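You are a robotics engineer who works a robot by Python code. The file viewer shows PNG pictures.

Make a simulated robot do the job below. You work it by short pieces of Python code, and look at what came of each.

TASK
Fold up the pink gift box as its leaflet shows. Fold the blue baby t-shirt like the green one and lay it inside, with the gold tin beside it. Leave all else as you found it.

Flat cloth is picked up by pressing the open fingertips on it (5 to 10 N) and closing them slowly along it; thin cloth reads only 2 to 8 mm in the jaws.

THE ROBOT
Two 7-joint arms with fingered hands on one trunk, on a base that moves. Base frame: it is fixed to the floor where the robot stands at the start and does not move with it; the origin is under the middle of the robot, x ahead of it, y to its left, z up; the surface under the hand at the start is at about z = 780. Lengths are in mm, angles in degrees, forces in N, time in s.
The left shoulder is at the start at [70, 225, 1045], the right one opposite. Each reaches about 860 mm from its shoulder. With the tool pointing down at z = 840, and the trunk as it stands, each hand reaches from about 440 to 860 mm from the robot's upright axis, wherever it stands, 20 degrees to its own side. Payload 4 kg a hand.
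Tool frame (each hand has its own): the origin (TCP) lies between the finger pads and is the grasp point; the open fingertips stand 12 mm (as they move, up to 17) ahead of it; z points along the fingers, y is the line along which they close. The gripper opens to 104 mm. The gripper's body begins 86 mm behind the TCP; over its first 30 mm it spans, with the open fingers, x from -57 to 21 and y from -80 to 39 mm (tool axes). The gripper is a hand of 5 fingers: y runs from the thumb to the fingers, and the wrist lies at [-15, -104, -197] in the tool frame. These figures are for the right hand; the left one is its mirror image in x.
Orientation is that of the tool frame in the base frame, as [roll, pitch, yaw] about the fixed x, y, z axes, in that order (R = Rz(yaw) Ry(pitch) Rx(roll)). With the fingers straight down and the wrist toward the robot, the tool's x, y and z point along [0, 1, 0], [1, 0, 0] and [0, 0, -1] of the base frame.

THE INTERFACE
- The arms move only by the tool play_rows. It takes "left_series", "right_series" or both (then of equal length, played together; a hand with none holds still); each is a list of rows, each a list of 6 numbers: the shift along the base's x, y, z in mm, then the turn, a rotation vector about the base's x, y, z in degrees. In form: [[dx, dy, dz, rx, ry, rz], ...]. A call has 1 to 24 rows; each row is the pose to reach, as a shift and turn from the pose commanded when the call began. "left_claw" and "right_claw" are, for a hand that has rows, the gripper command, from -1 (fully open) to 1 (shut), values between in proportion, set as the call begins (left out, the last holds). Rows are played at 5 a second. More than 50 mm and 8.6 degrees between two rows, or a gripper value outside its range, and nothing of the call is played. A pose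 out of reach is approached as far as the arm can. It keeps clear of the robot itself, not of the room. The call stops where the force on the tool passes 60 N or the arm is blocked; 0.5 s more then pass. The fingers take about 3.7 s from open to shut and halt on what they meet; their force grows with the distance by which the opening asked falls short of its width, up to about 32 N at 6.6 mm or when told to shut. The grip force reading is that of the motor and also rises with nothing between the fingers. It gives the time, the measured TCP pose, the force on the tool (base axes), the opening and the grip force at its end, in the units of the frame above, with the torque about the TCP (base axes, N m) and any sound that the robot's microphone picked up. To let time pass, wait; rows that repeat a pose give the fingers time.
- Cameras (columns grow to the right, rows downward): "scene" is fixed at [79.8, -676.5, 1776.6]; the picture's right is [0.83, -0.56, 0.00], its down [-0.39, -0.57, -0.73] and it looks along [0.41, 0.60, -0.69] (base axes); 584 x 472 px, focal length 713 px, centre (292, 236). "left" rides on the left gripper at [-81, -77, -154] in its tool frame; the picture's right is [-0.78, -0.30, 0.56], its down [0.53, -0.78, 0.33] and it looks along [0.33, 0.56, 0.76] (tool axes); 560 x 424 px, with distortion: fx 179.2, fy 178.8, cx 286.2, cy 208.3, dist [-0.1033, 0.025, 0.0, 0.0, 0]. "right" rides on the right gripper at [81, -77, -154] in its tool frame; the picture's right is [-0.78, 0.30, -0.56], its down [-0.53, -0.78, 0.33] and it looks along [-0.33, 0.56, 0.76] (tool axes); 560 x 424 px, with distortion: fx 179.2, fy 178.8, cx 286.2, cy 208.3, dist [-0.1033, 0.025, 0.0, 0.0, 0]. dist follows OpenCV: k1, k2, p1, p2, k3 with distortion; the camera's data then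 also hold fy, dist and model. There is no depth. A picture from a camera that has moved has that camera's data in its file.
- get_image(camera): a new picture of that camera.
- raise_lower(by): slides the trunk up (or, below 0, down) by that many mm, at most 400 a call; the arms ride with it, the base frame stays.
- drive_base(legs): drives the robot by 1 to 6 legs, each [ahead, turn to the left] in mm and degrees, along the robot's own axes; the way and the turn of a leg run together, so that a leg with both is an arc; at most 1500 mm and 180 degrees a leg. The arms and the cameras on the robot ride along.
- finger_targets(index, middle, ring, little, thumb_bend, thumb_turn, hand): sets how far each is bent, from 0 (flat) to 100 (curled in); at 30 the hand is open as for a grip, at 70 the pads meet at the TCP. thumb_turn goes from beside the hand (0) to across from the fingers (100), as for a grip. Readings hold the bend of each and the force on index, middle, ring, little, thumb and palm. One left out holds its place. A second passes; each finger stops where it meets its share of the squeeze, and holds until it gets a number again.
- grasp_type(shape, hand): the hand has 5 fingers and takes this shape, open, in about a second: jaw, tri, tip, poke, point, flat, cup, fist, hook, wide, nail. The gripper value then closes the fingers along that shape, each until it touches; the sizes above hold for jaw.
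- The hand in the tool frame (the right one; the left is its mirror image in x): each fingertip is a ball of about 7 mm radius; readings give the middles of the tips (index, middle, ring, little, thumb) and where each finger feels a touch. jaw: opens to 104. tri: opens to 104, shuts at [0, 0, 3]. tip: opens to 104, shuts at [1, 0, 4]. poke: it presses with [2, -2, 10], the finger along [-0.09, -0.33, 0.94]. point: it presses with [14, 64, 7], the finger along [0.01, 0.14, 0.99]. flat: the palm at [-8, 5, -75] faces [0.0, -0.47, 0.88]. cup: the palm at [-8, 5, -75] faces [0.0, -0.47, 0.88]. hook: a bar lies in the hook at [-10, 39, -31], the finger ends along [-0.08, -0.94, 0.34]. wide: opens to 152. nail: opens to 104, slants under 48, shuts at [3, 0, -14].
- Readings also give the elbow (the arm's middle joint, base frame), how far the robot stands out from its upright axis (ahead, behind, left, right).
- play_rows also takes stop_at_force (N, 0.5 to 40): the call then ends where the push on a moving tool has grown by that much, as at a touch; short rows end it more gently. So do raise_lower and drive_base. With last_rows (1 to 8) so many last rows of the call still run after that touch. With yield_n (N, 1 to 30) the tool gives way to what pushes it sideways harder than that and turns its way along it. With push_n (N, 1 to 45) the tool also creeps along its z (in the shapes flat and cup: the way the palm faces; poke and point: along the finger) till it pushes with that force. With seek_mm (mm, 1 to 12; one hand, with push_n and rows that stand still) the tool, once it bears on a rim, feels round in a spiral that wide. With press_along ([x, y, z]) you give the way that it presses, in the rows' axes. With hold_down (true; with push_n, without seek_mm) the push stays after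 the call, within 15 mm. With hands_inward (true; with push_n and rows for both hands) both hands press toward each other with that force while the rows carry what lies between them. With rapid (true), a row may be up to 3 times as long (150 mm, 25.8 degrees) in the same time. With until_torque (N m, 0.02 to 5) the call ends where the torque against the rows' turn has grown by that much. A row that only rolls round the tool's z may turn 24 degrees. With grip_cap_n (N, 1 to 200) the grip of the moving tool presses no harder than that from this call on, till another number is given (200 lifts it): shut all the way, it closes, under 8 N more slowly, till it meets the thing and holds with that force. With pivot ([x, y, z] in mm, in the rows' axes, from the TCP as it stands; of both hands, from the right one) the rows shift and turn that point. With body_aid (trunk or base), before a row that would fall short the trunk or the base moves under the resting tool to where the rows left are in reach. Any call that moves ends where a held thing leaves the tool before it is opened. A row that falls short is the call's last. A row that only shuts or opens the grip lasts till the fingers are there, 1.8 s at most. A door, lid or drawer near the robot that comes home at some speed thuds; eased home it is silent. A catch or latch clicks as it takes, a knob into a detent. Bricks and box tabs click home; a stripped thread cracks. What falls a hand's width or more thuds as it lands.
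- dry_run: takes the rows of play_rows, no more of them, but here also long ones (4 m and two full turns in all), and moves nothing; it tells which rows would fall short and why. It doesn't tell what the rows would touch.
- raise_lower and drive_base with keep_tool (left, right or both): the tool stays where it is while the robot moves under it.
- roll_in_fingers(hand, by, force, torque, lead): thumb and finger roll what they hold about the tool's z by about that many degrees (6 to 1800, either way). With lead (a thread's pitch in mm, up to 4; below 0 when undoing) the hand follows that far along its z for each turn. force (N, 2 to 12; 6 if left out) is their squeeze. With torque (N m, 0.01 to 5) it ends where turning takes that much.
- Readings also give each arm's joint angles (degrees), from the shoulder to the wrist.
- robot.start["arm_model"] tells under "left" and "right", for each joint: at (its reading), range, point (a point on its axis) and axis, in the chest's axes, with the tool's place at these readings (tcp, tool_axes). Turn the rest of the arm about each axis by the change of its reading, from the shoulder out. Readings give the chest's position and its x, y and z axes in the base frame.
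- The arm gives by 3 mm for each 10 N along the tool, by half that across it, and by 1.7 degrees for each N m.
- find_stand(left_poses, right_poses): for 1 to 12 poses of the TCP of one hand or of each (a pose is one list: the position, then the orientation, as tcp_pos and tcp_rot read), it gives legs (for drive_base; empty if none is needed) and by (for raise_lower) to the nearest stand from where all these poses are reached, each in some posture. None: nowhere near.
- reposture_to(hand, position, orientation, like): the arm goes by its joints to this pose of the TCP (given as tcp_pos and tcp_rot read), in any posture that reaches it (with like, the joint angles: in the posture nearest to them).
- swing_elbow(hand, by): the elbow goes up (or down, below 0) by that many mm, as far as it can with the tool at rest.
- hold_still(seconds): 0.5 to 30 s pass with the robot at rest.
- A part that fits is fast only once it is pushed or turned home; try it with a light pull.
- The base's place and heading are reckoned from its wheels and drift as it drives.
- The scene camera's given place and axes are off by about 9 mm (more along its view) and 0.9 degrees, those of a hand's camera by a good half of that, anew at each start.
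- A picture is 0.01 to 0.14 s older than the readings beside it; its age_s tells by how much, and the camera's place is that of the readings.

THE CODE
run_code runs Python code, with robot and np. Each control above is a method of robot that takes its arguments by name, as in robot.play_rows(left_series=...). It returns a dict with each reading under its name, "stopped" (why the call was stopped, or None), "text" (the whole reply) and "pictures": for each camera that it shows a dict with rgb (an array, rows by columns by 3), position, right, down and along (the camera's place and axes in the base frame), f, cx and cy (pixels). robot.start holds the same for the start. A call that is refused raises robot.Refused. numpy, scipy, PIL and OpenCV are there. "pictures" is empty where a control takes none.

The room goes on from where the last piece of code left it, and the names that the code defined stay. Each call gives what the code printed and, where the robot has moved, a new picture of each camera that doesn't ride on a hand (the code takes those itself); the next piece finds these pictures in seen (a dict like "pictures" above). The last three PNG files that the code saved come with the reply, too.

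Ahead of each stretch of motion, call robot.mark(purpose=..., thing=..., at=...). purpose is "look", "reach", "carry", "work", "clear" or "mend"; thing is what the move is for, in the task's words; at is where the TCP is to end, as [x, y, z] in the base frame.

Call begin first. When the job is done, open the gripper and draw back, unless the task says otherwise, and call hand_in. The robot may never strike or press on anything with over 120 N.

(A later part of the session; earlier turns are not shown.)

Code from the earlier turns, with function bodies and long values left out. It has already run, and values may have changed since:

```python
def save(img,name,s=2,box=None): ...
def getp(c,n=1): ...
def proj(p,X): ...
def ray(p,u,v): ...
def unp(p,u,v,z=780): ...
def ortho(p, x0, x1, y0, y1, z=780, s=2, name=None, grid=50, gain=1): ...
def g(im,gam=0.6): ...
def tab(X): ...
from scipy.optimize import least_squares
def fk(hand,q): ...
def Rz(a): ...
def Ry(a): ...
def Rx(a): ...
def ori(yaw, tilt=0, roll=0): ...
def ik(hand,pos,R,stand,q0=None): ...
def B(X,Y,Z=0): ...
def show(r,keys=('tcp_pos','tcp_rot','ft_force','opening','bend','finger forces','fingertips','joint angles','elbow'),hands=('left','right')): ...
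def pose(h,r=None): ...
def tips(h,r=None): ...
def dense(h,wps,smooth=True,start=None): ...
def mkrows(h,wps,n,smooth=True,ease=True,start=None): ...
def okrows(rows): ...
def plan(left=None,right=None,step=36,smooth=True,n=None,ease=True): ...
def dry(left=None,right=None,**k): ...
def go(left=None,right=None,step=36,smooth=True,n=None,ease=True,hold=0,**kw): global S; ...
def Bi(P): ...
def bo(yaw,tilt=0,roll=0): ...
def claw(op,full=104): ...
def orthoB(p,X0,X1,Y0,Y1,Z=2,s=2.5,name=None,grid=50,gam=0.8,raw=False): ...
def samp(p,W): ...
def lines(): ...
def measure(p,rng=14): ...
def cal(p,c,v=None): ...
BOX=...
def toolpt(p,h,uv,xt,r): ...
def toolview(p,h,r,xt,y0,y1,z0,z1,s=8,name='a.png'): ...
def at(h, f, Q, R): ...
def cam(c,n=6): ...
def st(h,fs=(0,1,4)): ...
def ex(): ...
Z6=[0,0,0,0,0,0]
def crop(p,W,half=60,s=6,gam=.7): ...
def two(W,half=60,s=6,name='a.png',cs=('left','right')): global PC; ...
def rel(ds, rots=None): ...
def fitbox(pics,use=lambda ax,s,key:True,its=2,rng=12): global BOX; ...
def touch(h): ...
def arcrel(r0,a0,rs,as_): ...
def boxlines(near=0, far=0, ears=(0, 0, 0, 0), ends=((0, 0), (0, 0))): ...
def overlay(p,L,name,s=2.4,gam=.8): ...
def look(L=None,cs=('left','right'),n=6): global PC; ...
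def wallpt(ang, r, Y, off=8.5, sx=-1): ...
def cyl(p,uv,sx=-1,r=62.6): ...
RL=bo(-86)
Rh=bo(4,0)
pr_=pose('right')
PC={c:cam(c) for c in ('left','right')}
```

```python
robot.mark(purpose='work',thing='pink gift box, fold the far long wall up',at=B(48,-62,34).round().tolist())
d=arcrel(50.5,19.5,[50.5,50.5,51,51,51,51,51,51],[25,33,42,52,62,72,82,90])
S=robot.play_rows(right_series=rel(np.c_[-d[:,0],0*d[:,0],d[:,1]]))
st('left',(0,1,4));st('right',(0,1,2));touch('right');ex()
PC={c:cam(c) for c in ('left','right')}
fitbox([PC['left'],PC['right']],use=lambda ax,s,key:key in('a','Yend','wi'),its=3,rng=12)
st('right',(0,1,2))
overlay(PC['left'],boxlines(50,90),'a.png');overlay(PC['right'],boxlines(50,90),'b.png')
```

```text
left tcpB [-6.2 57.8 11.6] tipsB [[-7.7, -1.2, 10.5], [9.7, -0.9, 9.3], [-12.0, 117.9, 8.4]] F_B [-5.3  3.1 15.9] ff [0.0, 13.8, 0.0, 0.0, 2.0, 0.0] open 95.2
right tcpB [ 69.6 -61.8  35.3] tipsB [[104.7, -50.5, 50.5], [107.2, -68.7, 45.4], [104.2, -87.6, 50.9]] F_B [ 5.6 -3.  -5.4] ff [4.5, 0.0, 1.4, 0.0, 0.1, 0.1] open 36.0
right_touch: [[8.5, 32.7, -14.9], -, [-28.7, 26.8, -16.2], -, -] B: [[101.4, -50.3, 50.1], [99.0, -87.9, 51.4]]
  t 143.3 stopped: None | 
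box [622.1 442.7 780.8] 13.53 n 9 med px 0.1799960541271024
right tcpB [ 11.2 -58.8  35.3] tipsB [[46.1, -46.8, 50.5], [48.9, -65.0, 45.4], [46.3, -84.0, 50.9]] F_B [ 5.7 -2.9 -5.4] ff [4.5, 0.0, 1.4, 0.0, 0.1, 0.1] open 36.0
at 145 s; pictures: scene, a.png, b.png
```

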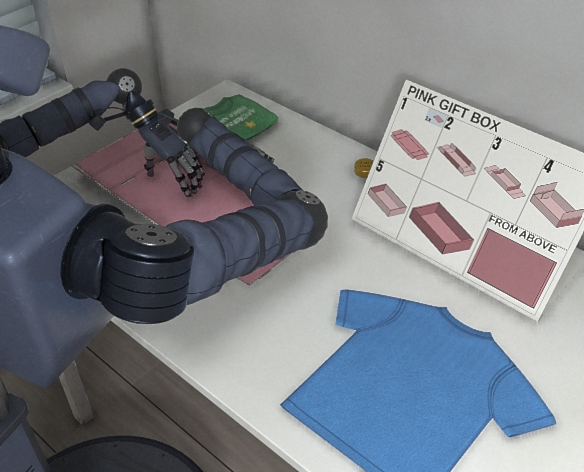

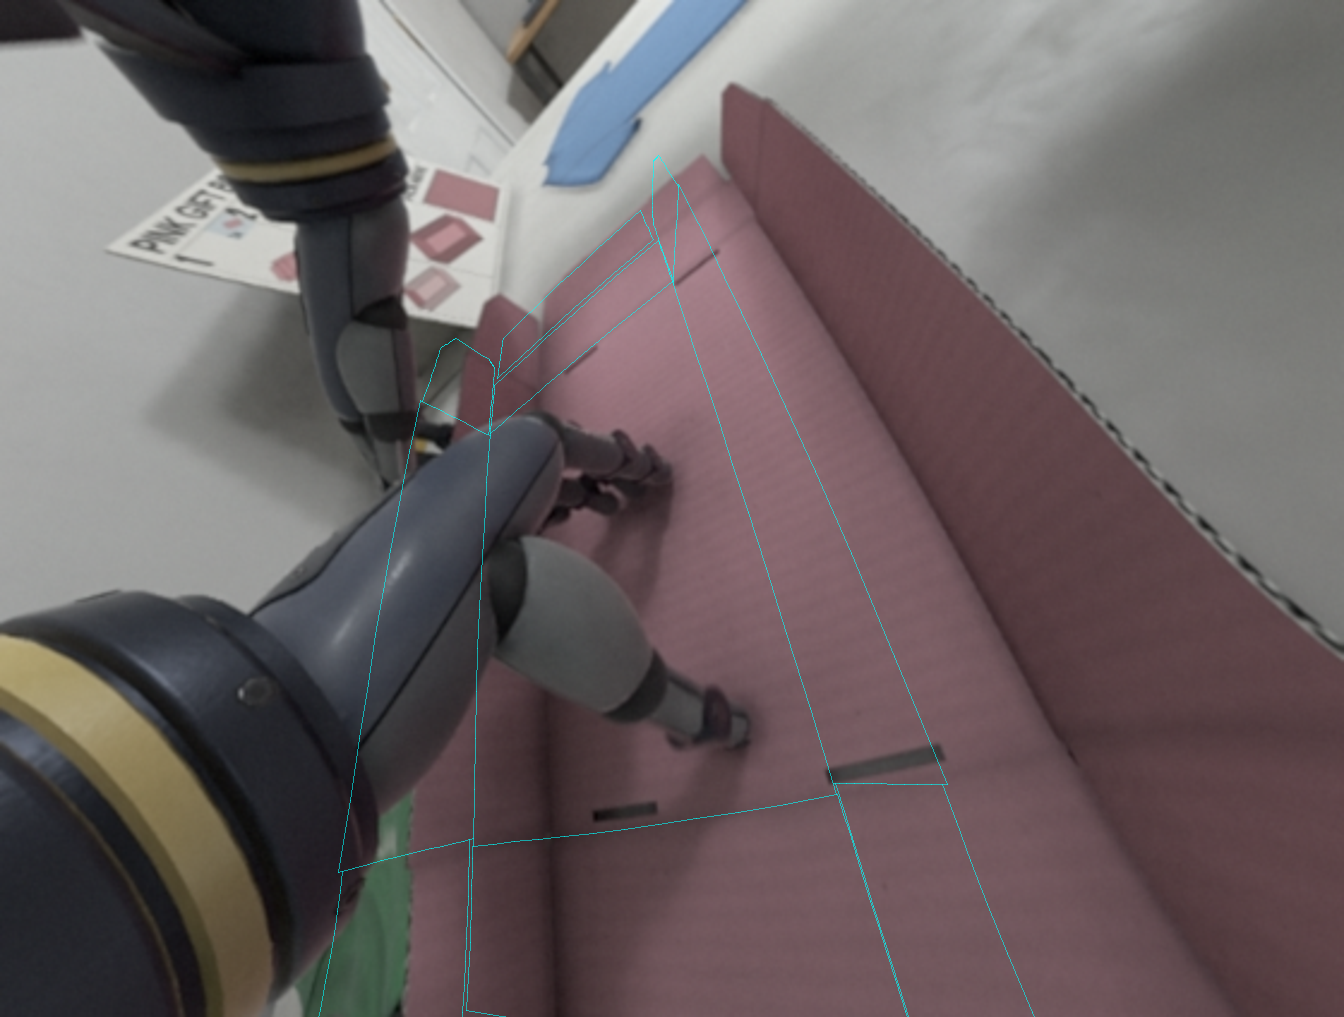

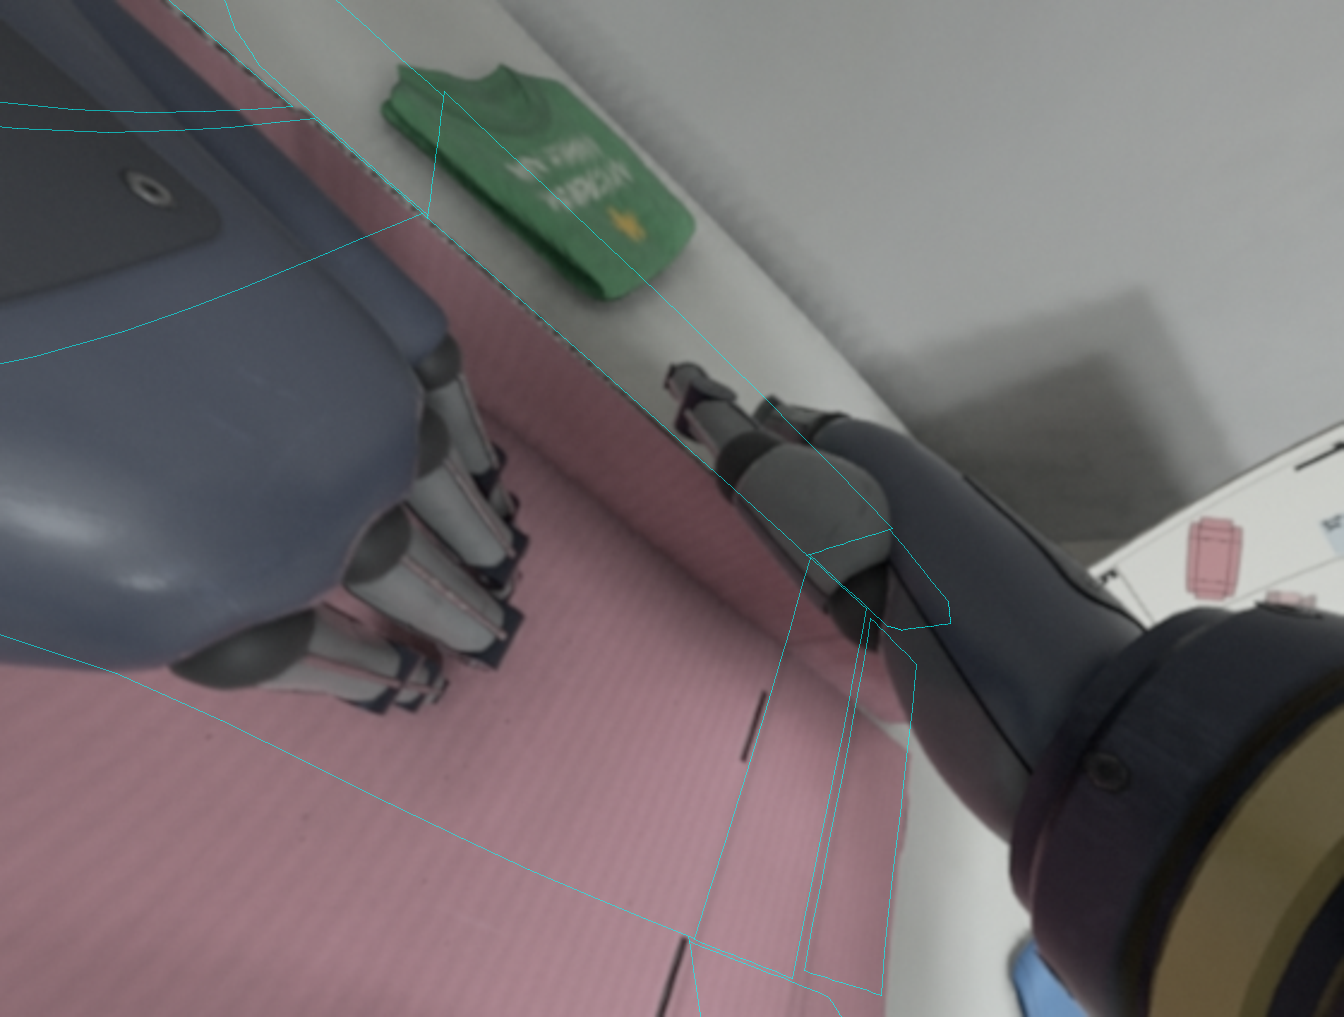

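```python
from scipy import ndimage as ndi
def slots(p,rng=14,which=None,dbg=False):
    out=[]
    for sx in (1,-1):
        for sy in (1,-1):
            if which and (sx,sy) not in which: continue
            X,Y=53.5*sx,142.3*sy
            uv=proj(p,B(X,Y,1)); d=B(X,Y,1)-p['position']
            if d@p['along']<0.4*np.linalg.norm(d) or not(8<uv[0]<p['rgb'].shape[1]-8 and 8<uv[1]<p['rgb'].shape[0]-8): continue
            im=orthoB(p,X-18-rng,X+18+rng,Y-3-rng,Y+3+rng,Z=1.5,s=2,raw=True)
            red=im[...,0]-im[...,1]; m=np.median(red)
            if m<12: continue
            w=np.clip(1-red/m,0,1); lab,n=ndi.label(w>0.33); best=None
            for k in range(1,n+1):
                ii,jj=np.nonzero(lab==k)
                if ii.min()==0 or jj.min()==0 or ii.max()==w.shape[0]-1 or jj.max()==w.shape[1]-1: continue
                if 58<np.ptp(ii)<88 and np.ptp(jj)<24: best=((ii.min()+ii.max())/2,np.average(jj,weights=w[ii,jj]))
            if best: out.append((X,Y,X+18+rng-(best[0]+.5)/2,Y+3+rng-(best[1]+.5)/2,1/np.linalg.norm(d)))
    return out
def fitpts(o):
    global BOX
    o=np.array(o); w=o[:,4]/o[:,4].max()
    def res(x):
        q=o[:,:2]@Rz(x[2])[:2,:2].T+x[:2]; return np.r_[((q-o[:,2:4])*w[:,None]).ravel(),1e-3*x]
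    s_=least_squares(res,[0,0,0.]); x=s_.x
    BOX=dict(c=B(x[0],x[1],0),h=BOX['h']+x[2]); print('box',BOX['c'].round(1),round(BOX['h'],2),'shift',x.round(1),'n',len(o),'res',np.abs(s_.fun).max().round(1))
def fitslots(pics,rng=14):
    o=sum([slots(p,rng) for p in pics],[])
    if len(o)<2: print('too few slots',o); return
    fitpts(o)
BOX=dict(c=np.array([563.8,430.4,780.8]),h=14.56)
print([np.round(slots(PC[c]),1).tolist() for c in PC])
fitslots(PC.values())
st('right',(0,1,2))
c0=Bi(tips('right')[0]); cmd=c0+np.array([-3,0,3])
a0=np.degrees(np.arctan2(cmd[2]-1,cmd[0]-101.6)); r0=np.hypot(cmd[2]-1,cmd[0]-101.6); print(a0,r0)
d=arcrel(r0,a0,[52,52,53,53],[100,109,117,123])
S=robot.play_rows(right_series=rel(np.c_[-d[:,0],0*d[:,0],d[:,1]]))
st('left',(0,1,4));st('right',(0,1,2));touch('right');ex()
look(boxlines(50,128))
```

```text
[[[53.5, 142.3, 52.0, 140.0, 0.0], [-53.5, 142.3, -56.8, 142.6, 0.0]], [[53.5, -142.3, 45.5, -146.1, 0.0]]]
box [558.9 427.7 780.8] 13.37 shift [-5.5 -1.3 -1.2] n 3 res 0.9
right tcpB [ 76.3 -58.9  35.3] tipsB [[111.2, -46.8, 50.5], [114.1, -65.0, 45.4], [111.5, -83.9, 50.8]] F_B [ 5.7 -2.9 -5.4] ff [4.5, 0.0, 1.4, 0.0, 0.1, 0.1] open 36.0
82.84480972761749 52.900147075708375
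left tcpB [-1.4 58.5 11.9] tipsB [[-1.7, -0.5, 10.7], [17.7, 3.4, 9.6], [-9.4, 116.6, 10.3]] F_B [-4.9  0.3 16.3] ff [0.0, 14.0, 0.0, 0.0, 3.4, 0.1] open 91.0
right tcpB [ 41.2 -57.8  30.6] tipsB [[76.6, -46.0, 47.3], [80.6, -63.6, 40.8], [76.0, -82.8, 45.8]] F_B [ 6.6 -0.   0.8] ff [3.0, 2.2, 0.5, 0.0, 0.0, 0.1] open 35.5
right_touch: [[11.8, 32.6, -8.1], [-5.7, 34.7, -2.9], [-23.9, 28.9, -9.4], -, -] B: [[72.2, -42.4, 38.9], [76.3, -59.5, 33.7], [72.6, -78.3, 40.0]]
  t 148.2 stopped: None |
at 150 s; pictures: scene, a.png, b.png
```

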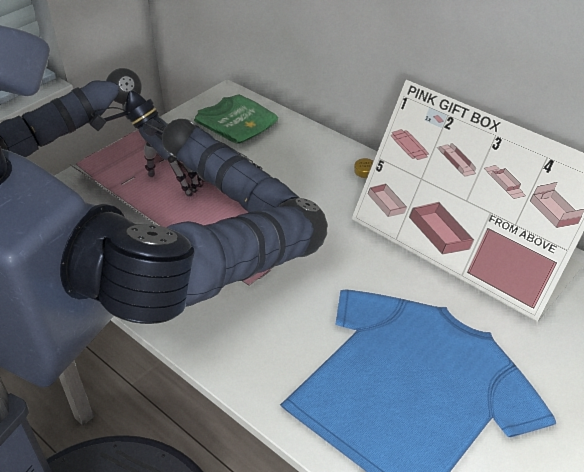

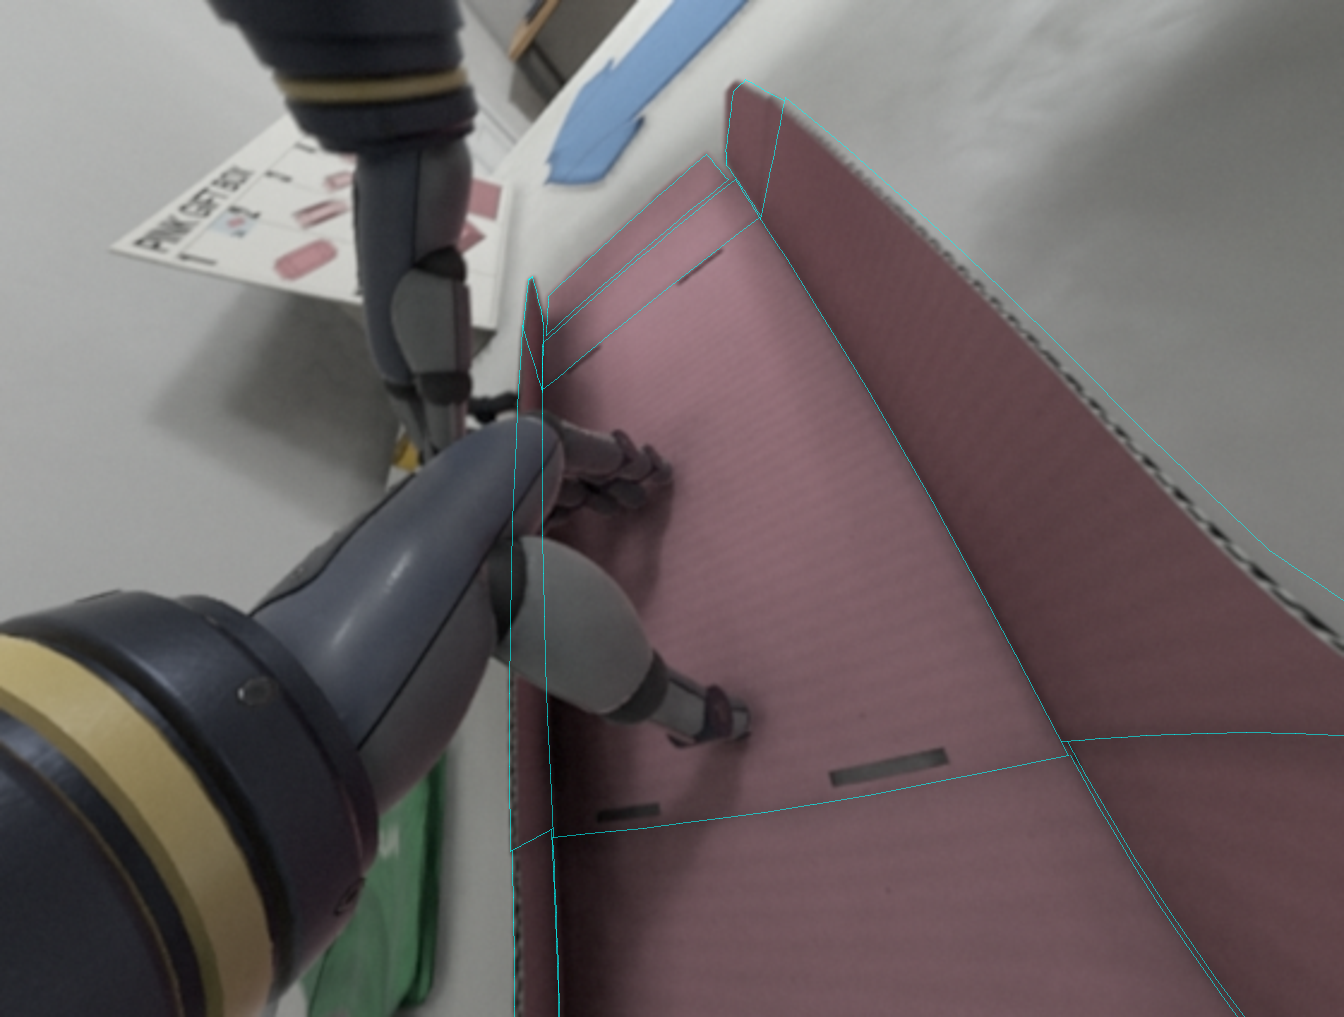

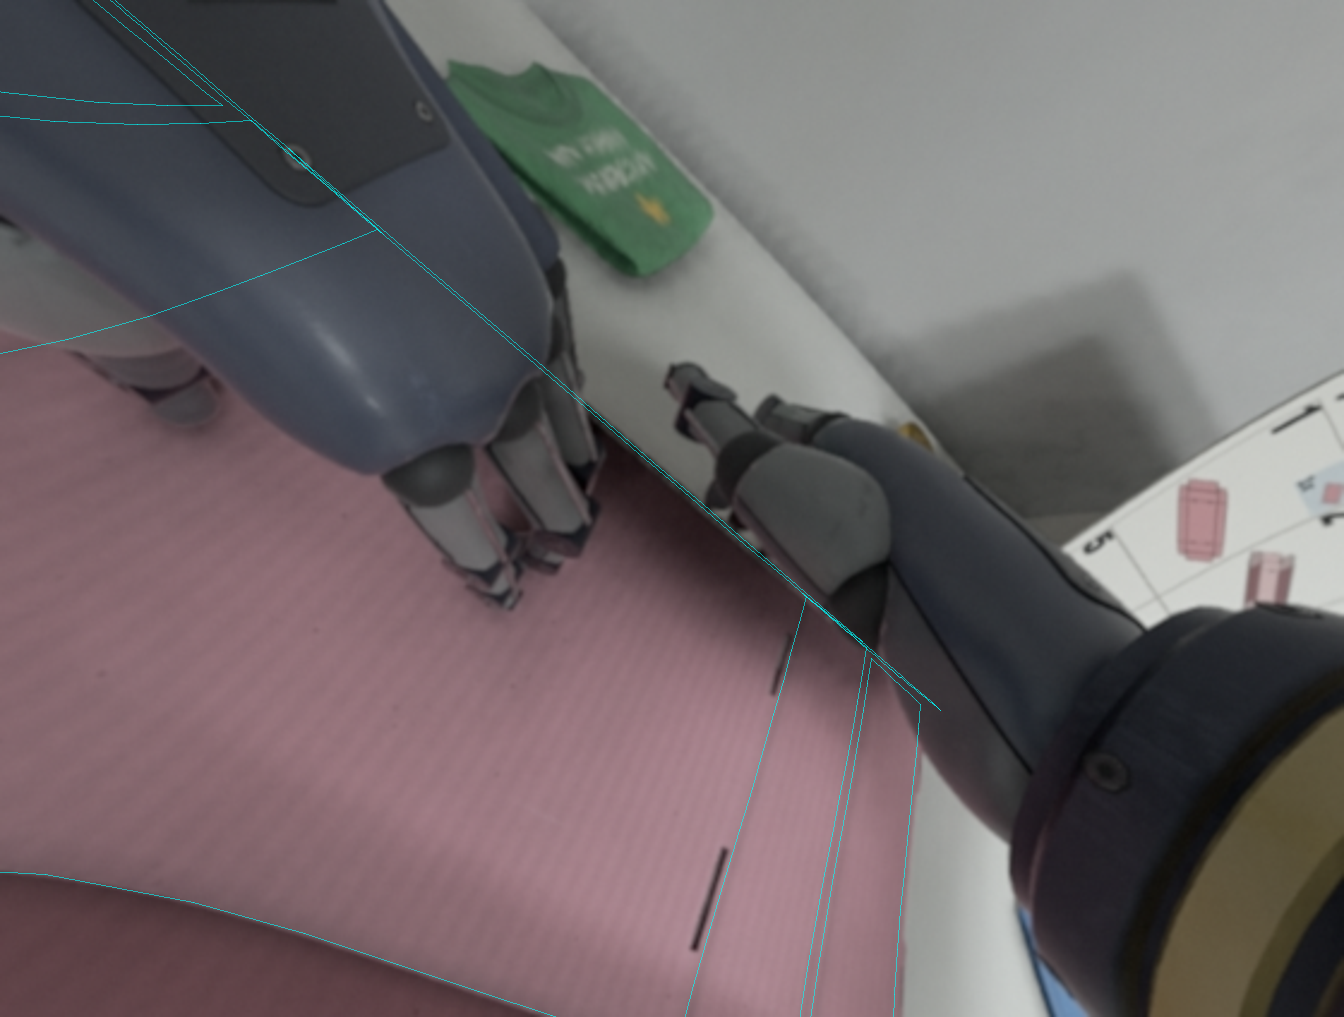

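```python
robot.mark(purpose='clear',thing='pink gift box, far long wall',at=B(80,-80,90).round().tolist())
tH=np.array([7.8,36.2,-14.4]); Rh=pose('right')[1]
def arcpt(a,r,Y): return (101.6+r*np.cos(np.radians(a)),Y,1+r*np.sin(np.radians(a)))
W=[at('right',tH,arcpt(a,r,Y),Rh) for a,r,Y in ((105,54,-46),(85,55,-47),(64,58,-50),(66,85,-58))]+[(B(70,-100,92),Rh)]
go(None,W,step=22)
S=robot.grasp_type(shape='jaw',hand='right')
tT=np.array([0,-59.3,2.0]); tIr=np.array([5.9,58,3.0]); R0=bo(5)
robot.mark(purpose='reach',thing='pink gift box, near long wall and its right ear',at=at('right',tT,(-152,-163,34),R0)[0].round().tolist())
go(None,[(B(-40,-150,95),R0),at('right',tT,(-154,-163,80),R0)],step=36)
st('left');st('right');ex()
PC={c:cam(c) for c in ('left','right')}
fitslots(PC.values())
overlay(PC['left'],boxlines(54,74),'a.png');overlay(PC['right'],boxlines(54,74),'b.png')
```

```text
left tcpB [-0.4 60.5 11.8] tipsB [[0.2, 1.5, 10.0], [18.5, 4.0, 9.8], [-7.3, 116.1, 9.3]] F_B [-1.4  3.3 18.5] ff [0.1, 13.6, 0.0, 0.1, 6.0, 0.1] open 91.0
right tcpB [ -95.  -158.    81.7] tipsB [[-41.2, -147.6, 78.3], [-35.3, -164.4, 77.5], [-153.6, -163.2, 80.0]] F_B [ 0.2 -0.6 -0.5] ff [0.0, 0.0, 0.0, 0.1, 0.0, 0.1] open 97.0
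  t 155.2 stopped: None | 
box [558.4 427.5 780.8] 13.28 shift [-0.5 -0.1 -0.1] n 6 res 0.5
at 157 s; pictures: scene, a.png, b.png
```

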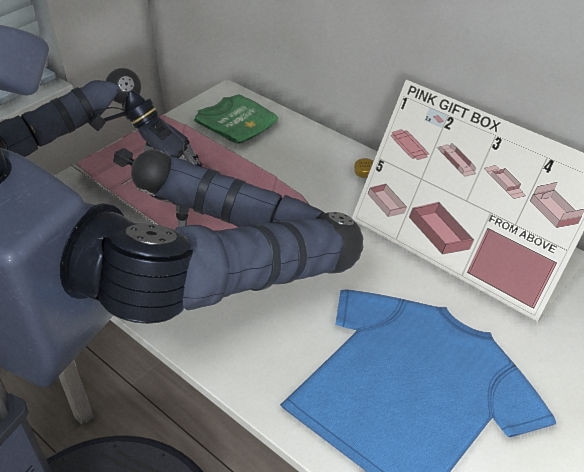

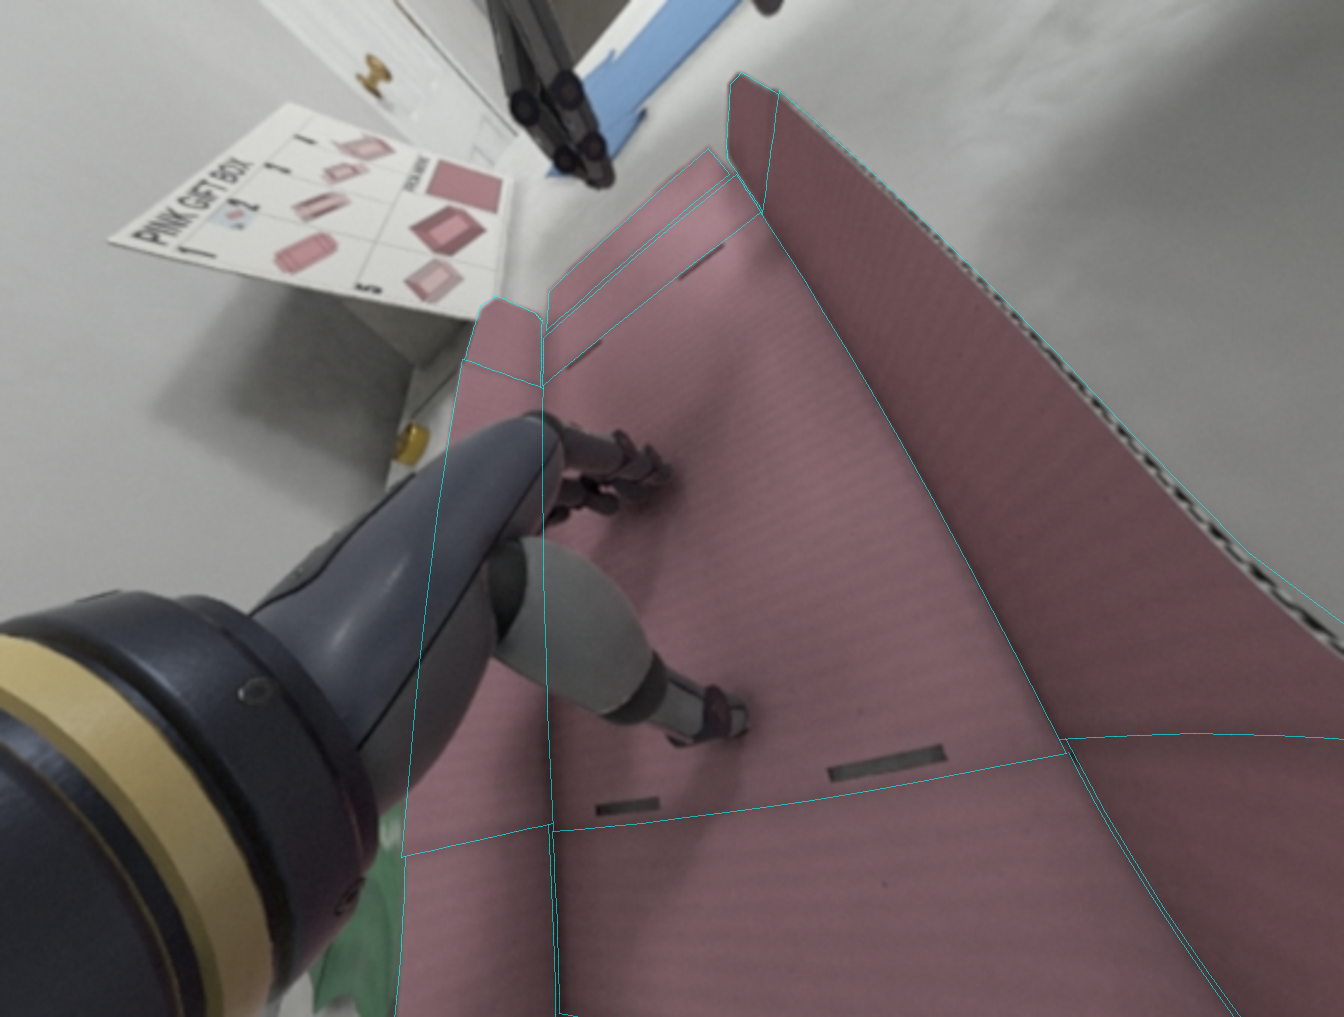

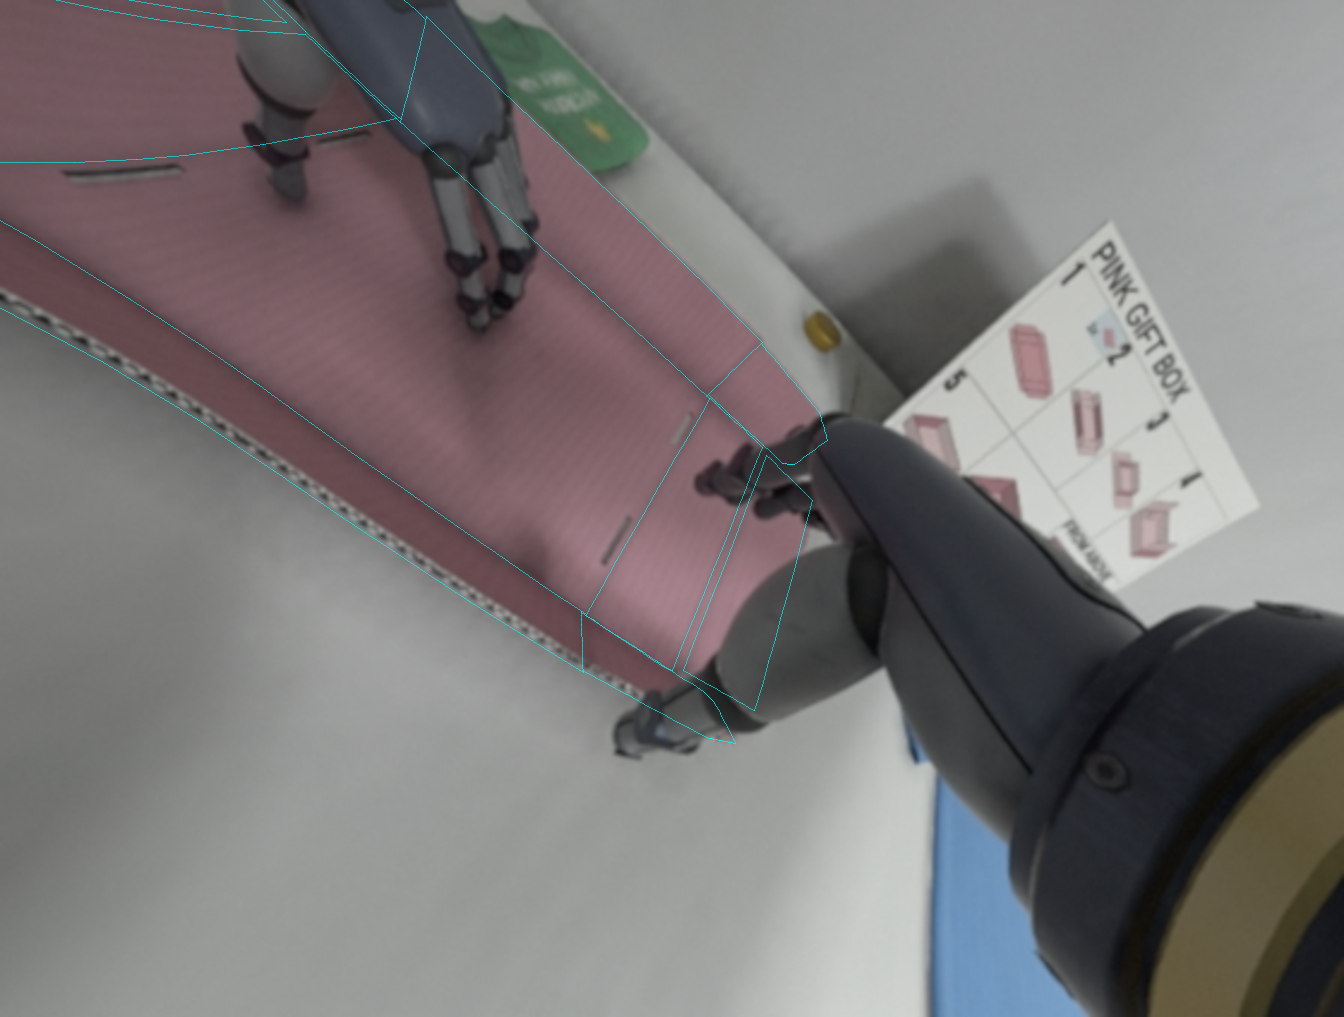

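```python
def earpt(sx,sy,e,phi=78,r=62,s=33,off=8.5):
    t=np.radians(phi); u=np.array([sx*np.cos(t),0,np.sin(t)]); n=np.array([-sx*np.sin(t),0,np.cos(t)]); y=np.array([0,sy,0.]); e=np.radians(e)
    v=y*np.cos(e)+n*np.sin(e); m=n*np.cos(e)-y*np.sin(e)
    return np.array([sx*101.6,0,1.])+145*y+s*u+r*v-off*m
tT=np.array(S['right_fingertips'][4]); print(tT)
robot.mark(purpose='work',thing='pink gift box, near wall up and near right ear in',at=at('right',tT,earpt(-1,-1,128),R0)[0].round().tolist())
go(None,[at('right',tT,q,R0) for q in [(-154,-158,50),(-148,-156,40),(-125,-155,44),(-102,-155,47)]],step=16)
st('right',(0,4));touch('right')
W=[at('right',tT,q,R0) for q in [(-120,-168,44),(-121,-195,40)]+[earpt(-1,-1,e) for e in (10,30,50,70,90,110,128)]]
go(None,W,step=18)
st('left');st('right',(0,4));touch('right');ex()
look(boxlines(78,74,(0,128,0,0)))
```

```text
[ -0.2 -58.9   1.5]
right tcpB [ -43.  -149.3   48.4] tipsB [[10.6, -138.8, 44.8], [-103.1, -154.3, 47.4]] F_B [-3.5  0.  -1.8] ff [0.1, 0.1, 0.1, 0.1, 2.0, 0.0] open 96.0
right_touch: [-, -, -, -, [0.1, -52.7, -9.3]] B: [[-95.5, -154.0, 57.7]]
left tcpB [ 0.2 60.7 12. ] tipsB [[0.7, 1.8, 10.4], [19.2, 3.7, 9.4], [-8.4, 116.2, 9.4]] F_B [-0.7  4.  17.9] ff [0.0, 14.2, 0.0, 0.0, 5.0, 0.0] open 91.2
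right tcpB [   3.  -107.5   46.5] tipsB [[56.8, -96.8, 42.1], [-51.6, -113.2, 44.6]] F_B [ 1.1 -2.7  0.1] ff [0.0, 0.1, 0.1, 0.0, 0.4, 0.0] open 93.0
right_touch: [-, -, -, -, [7.6, -58.6, 2.7]] B: [[-56.0, -105.2, 44.0]]
  t 161.4 stopped: None |
at 163 s; pictures: scene, a.png, b.png
```

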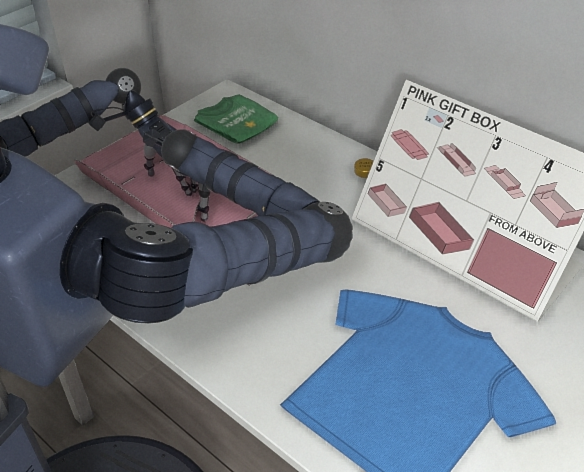

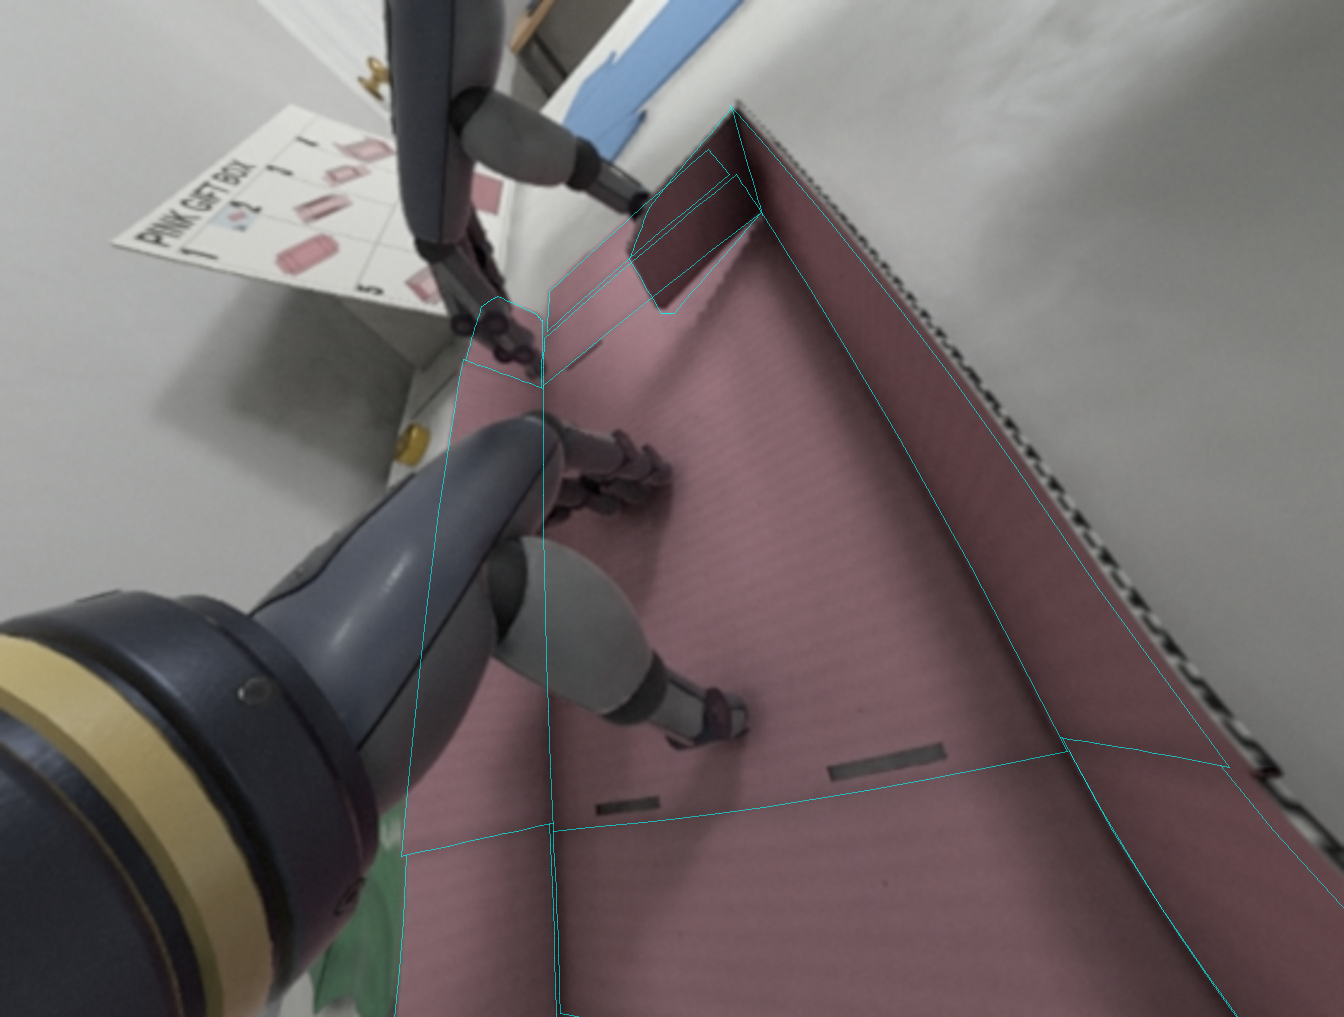

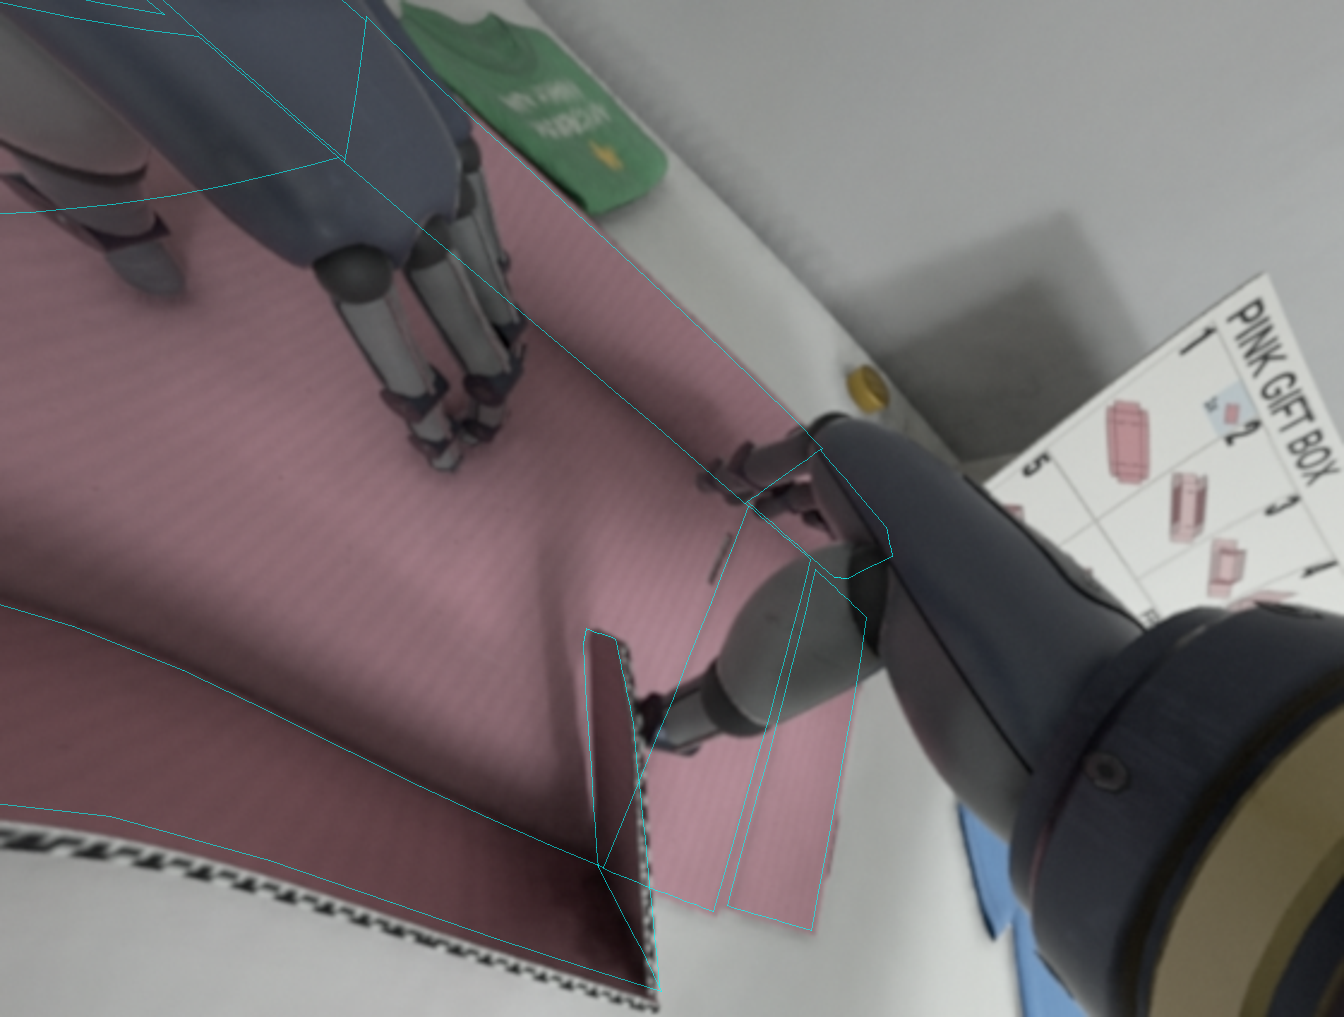

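```python
tIr=np.array(S['right_fingertips'][0]); print(tIr)
robot.mark(purpose='reach',thing='pink gift box, far right ear',at=at('right',tIr,(131,-200,42),R0)[0].round().tolist())
W=[at('right',tT,(-50,-150,48),R0),at('right',tT,(-48,-190,66),R0),at('right',tIr,(95,-200,84),R0),at('right',tIr,(130,-200,78),R0),at('right',tIr,(133,-200,42),R0)]
go(None,W,step=22)
st('right',(0,1,2,3,4));ex()
look(boxlines(75,74,(0,74,0,0)))
```

```text
[ 5.9 54.5  4.2]
right tcpB [  79.4 -211.1   46.1] tipsB [[137.0, -200.2, 43.3], [139.1, -217.3, 41.8], [141.6, -233.2, 46.4], [140.4, -249.1, 64.6], [20.6, -216.1, 43.4]] F_B [-0.  -0.5  0. ] ff [0.0, 0.0, 0.0, 0.0, 0.0, 0.0] open 101.8
  t 165.6 stopped: None |
at 167 s; pictures: scene, a.png, b.png
```

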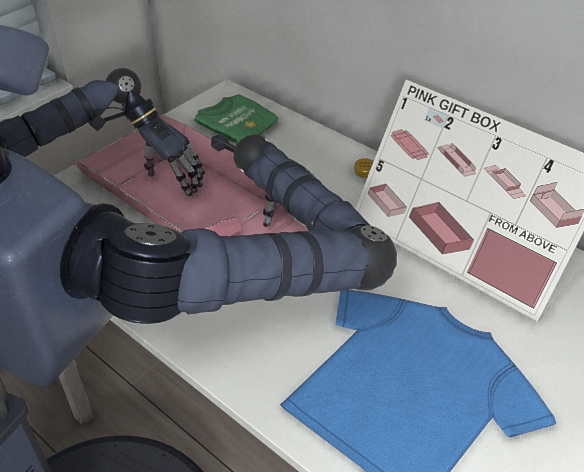

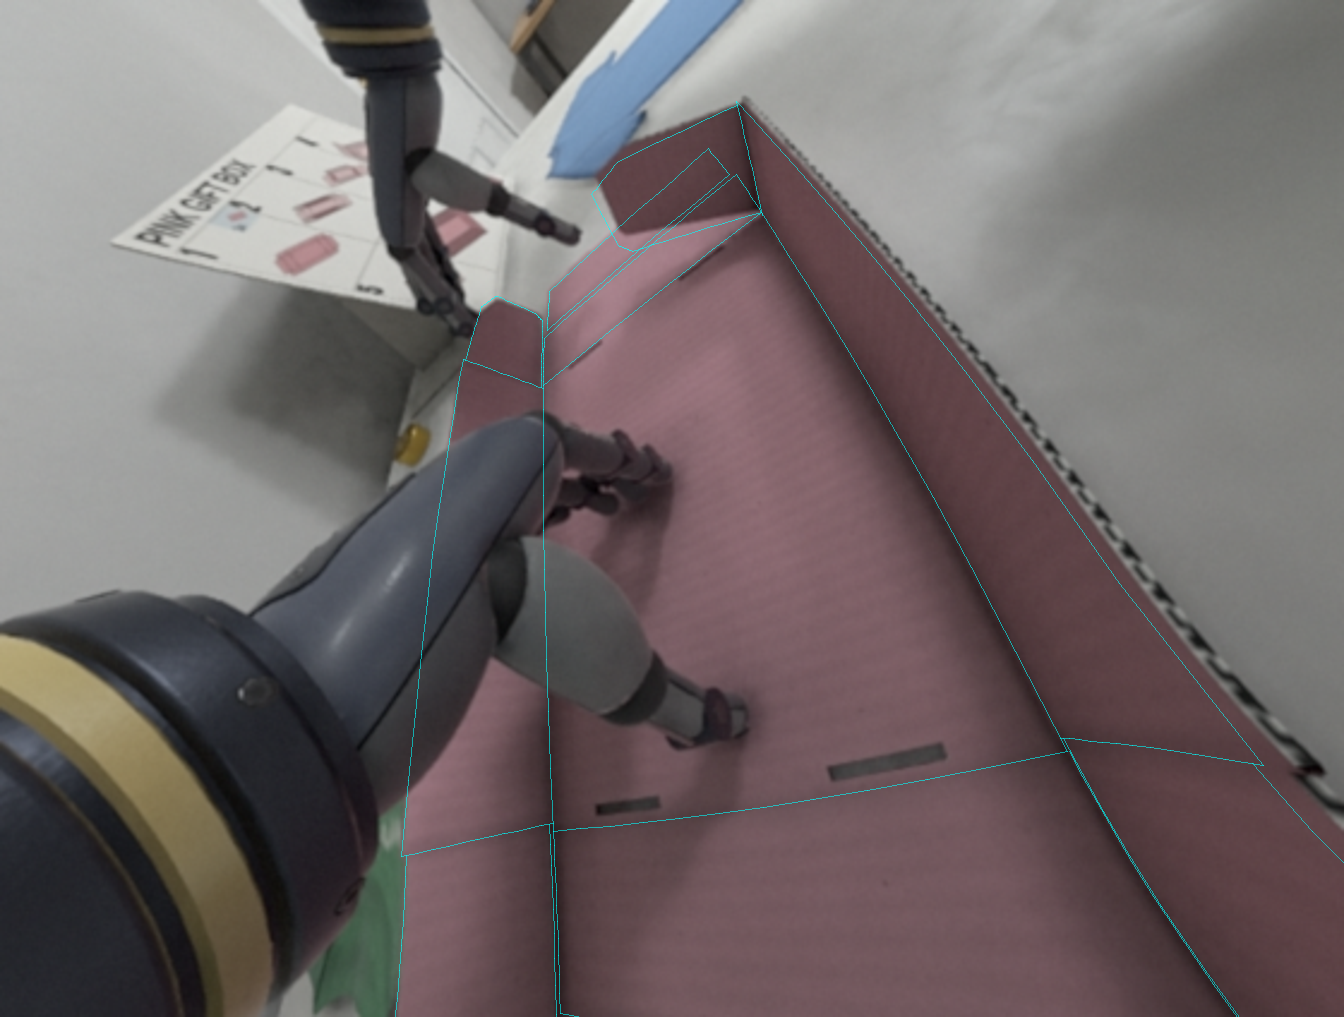

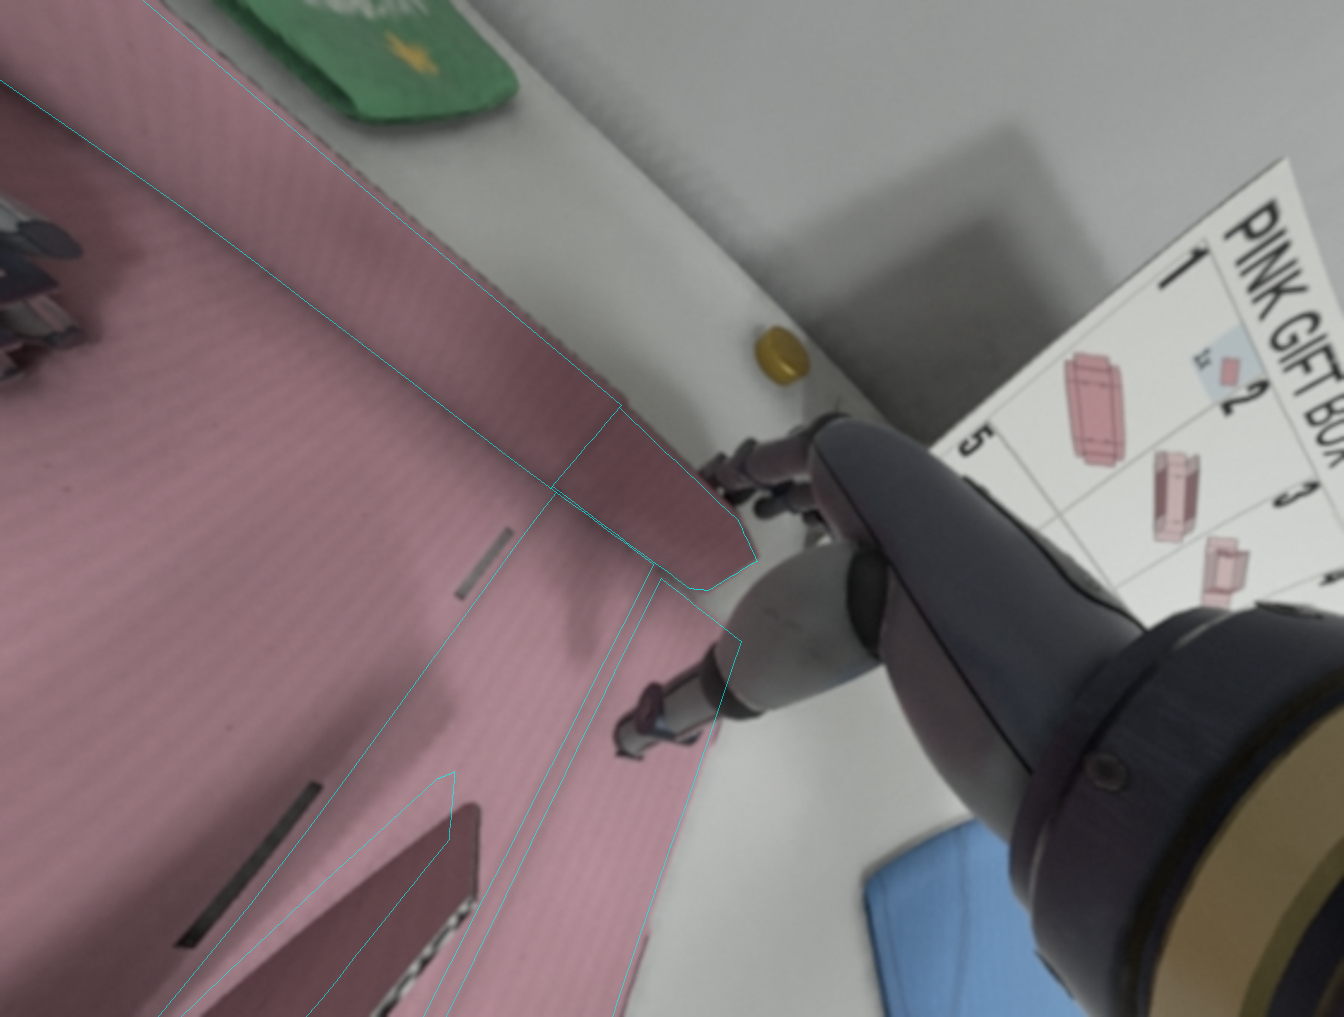

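```python
tIr=np.array(S['right_fingertips'][0])
robot.mark(purpose='work',thing='pink gift box, far right ear in',at=at('right',tIr,earpt(1,-1,128),R0)[0].round().tolist())
W=[at('right',tIr,earpt(1,-1,e,r=60,s=35),R0) for e in (2,15,30,50,70,90,110,130)]
go(None,W,step=18)
st('right',(0,4));touch('right');ex()
robot.mark(purpose='reach',thing='pink gift box, right end wall',at=B(0,-270,40).round().tolist())
Re=bo(90,-6)
p=Bi(pose('right')[0])
W=[(B(p[0],-160,48),R0),(B(p[0],-215,62),bo(20)),(B(0,-262,70),bo(60,-4)),(B(-2,-272,50),Re)]
dry(None,W)
go(None,W,step=30)
st('right',(0,4));ex();print(S['right_joint angles'],S['right_elbow'])
look(boxlines(72,74,(0,67,0,67)))
```

```text
right tcpB [   0.9 -124.3   48.9] tipsB [[58.6, -113.4, 46.1], [-57.9, -129.2, 46.2]] F_B [-0.5 -1.5 -1. ] ff [0.5, 0.0, 0.1, 0.0, 0.5, 0.0] open 101.8
right_touch: [[10.4, 64.7, 6.4], -, -, -, [6.9, -62.2, 2.8]] B: [[64.4, -108.1, 42.6], [-61.7, -122.9, 46.0]]
  t 169.6 stopped: None | 
dry 15 every row is in reach
right fingertips at the last pose, as now bent (base frame): [[600.0, 216.0, 822.0], [616.0, 222.0, 821.0], [632.0, 227.0, 824.0], [647.0, 229.0, 844.0], [632.0, 105.0, 835.0]]
right tcpB [  -2.3 -271.3   49.8] tipsB [[-7.8, -213.3, 41.9], [-4.5, -330.3, 54.0]] F_B [ 0.2 -3.  -0.1] ff [0.0, 0.0, 0.0, 0.0, 0.0, 0.1] open 96.0
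  t 173.8 stopped: None | 
[70.7, 57.6, -82.9, 106.7, 93.1, -56.5, -31.3] [567.0, -211.0, 1073.0]
at 175 s; pictures: scene, a.png, b.png
```

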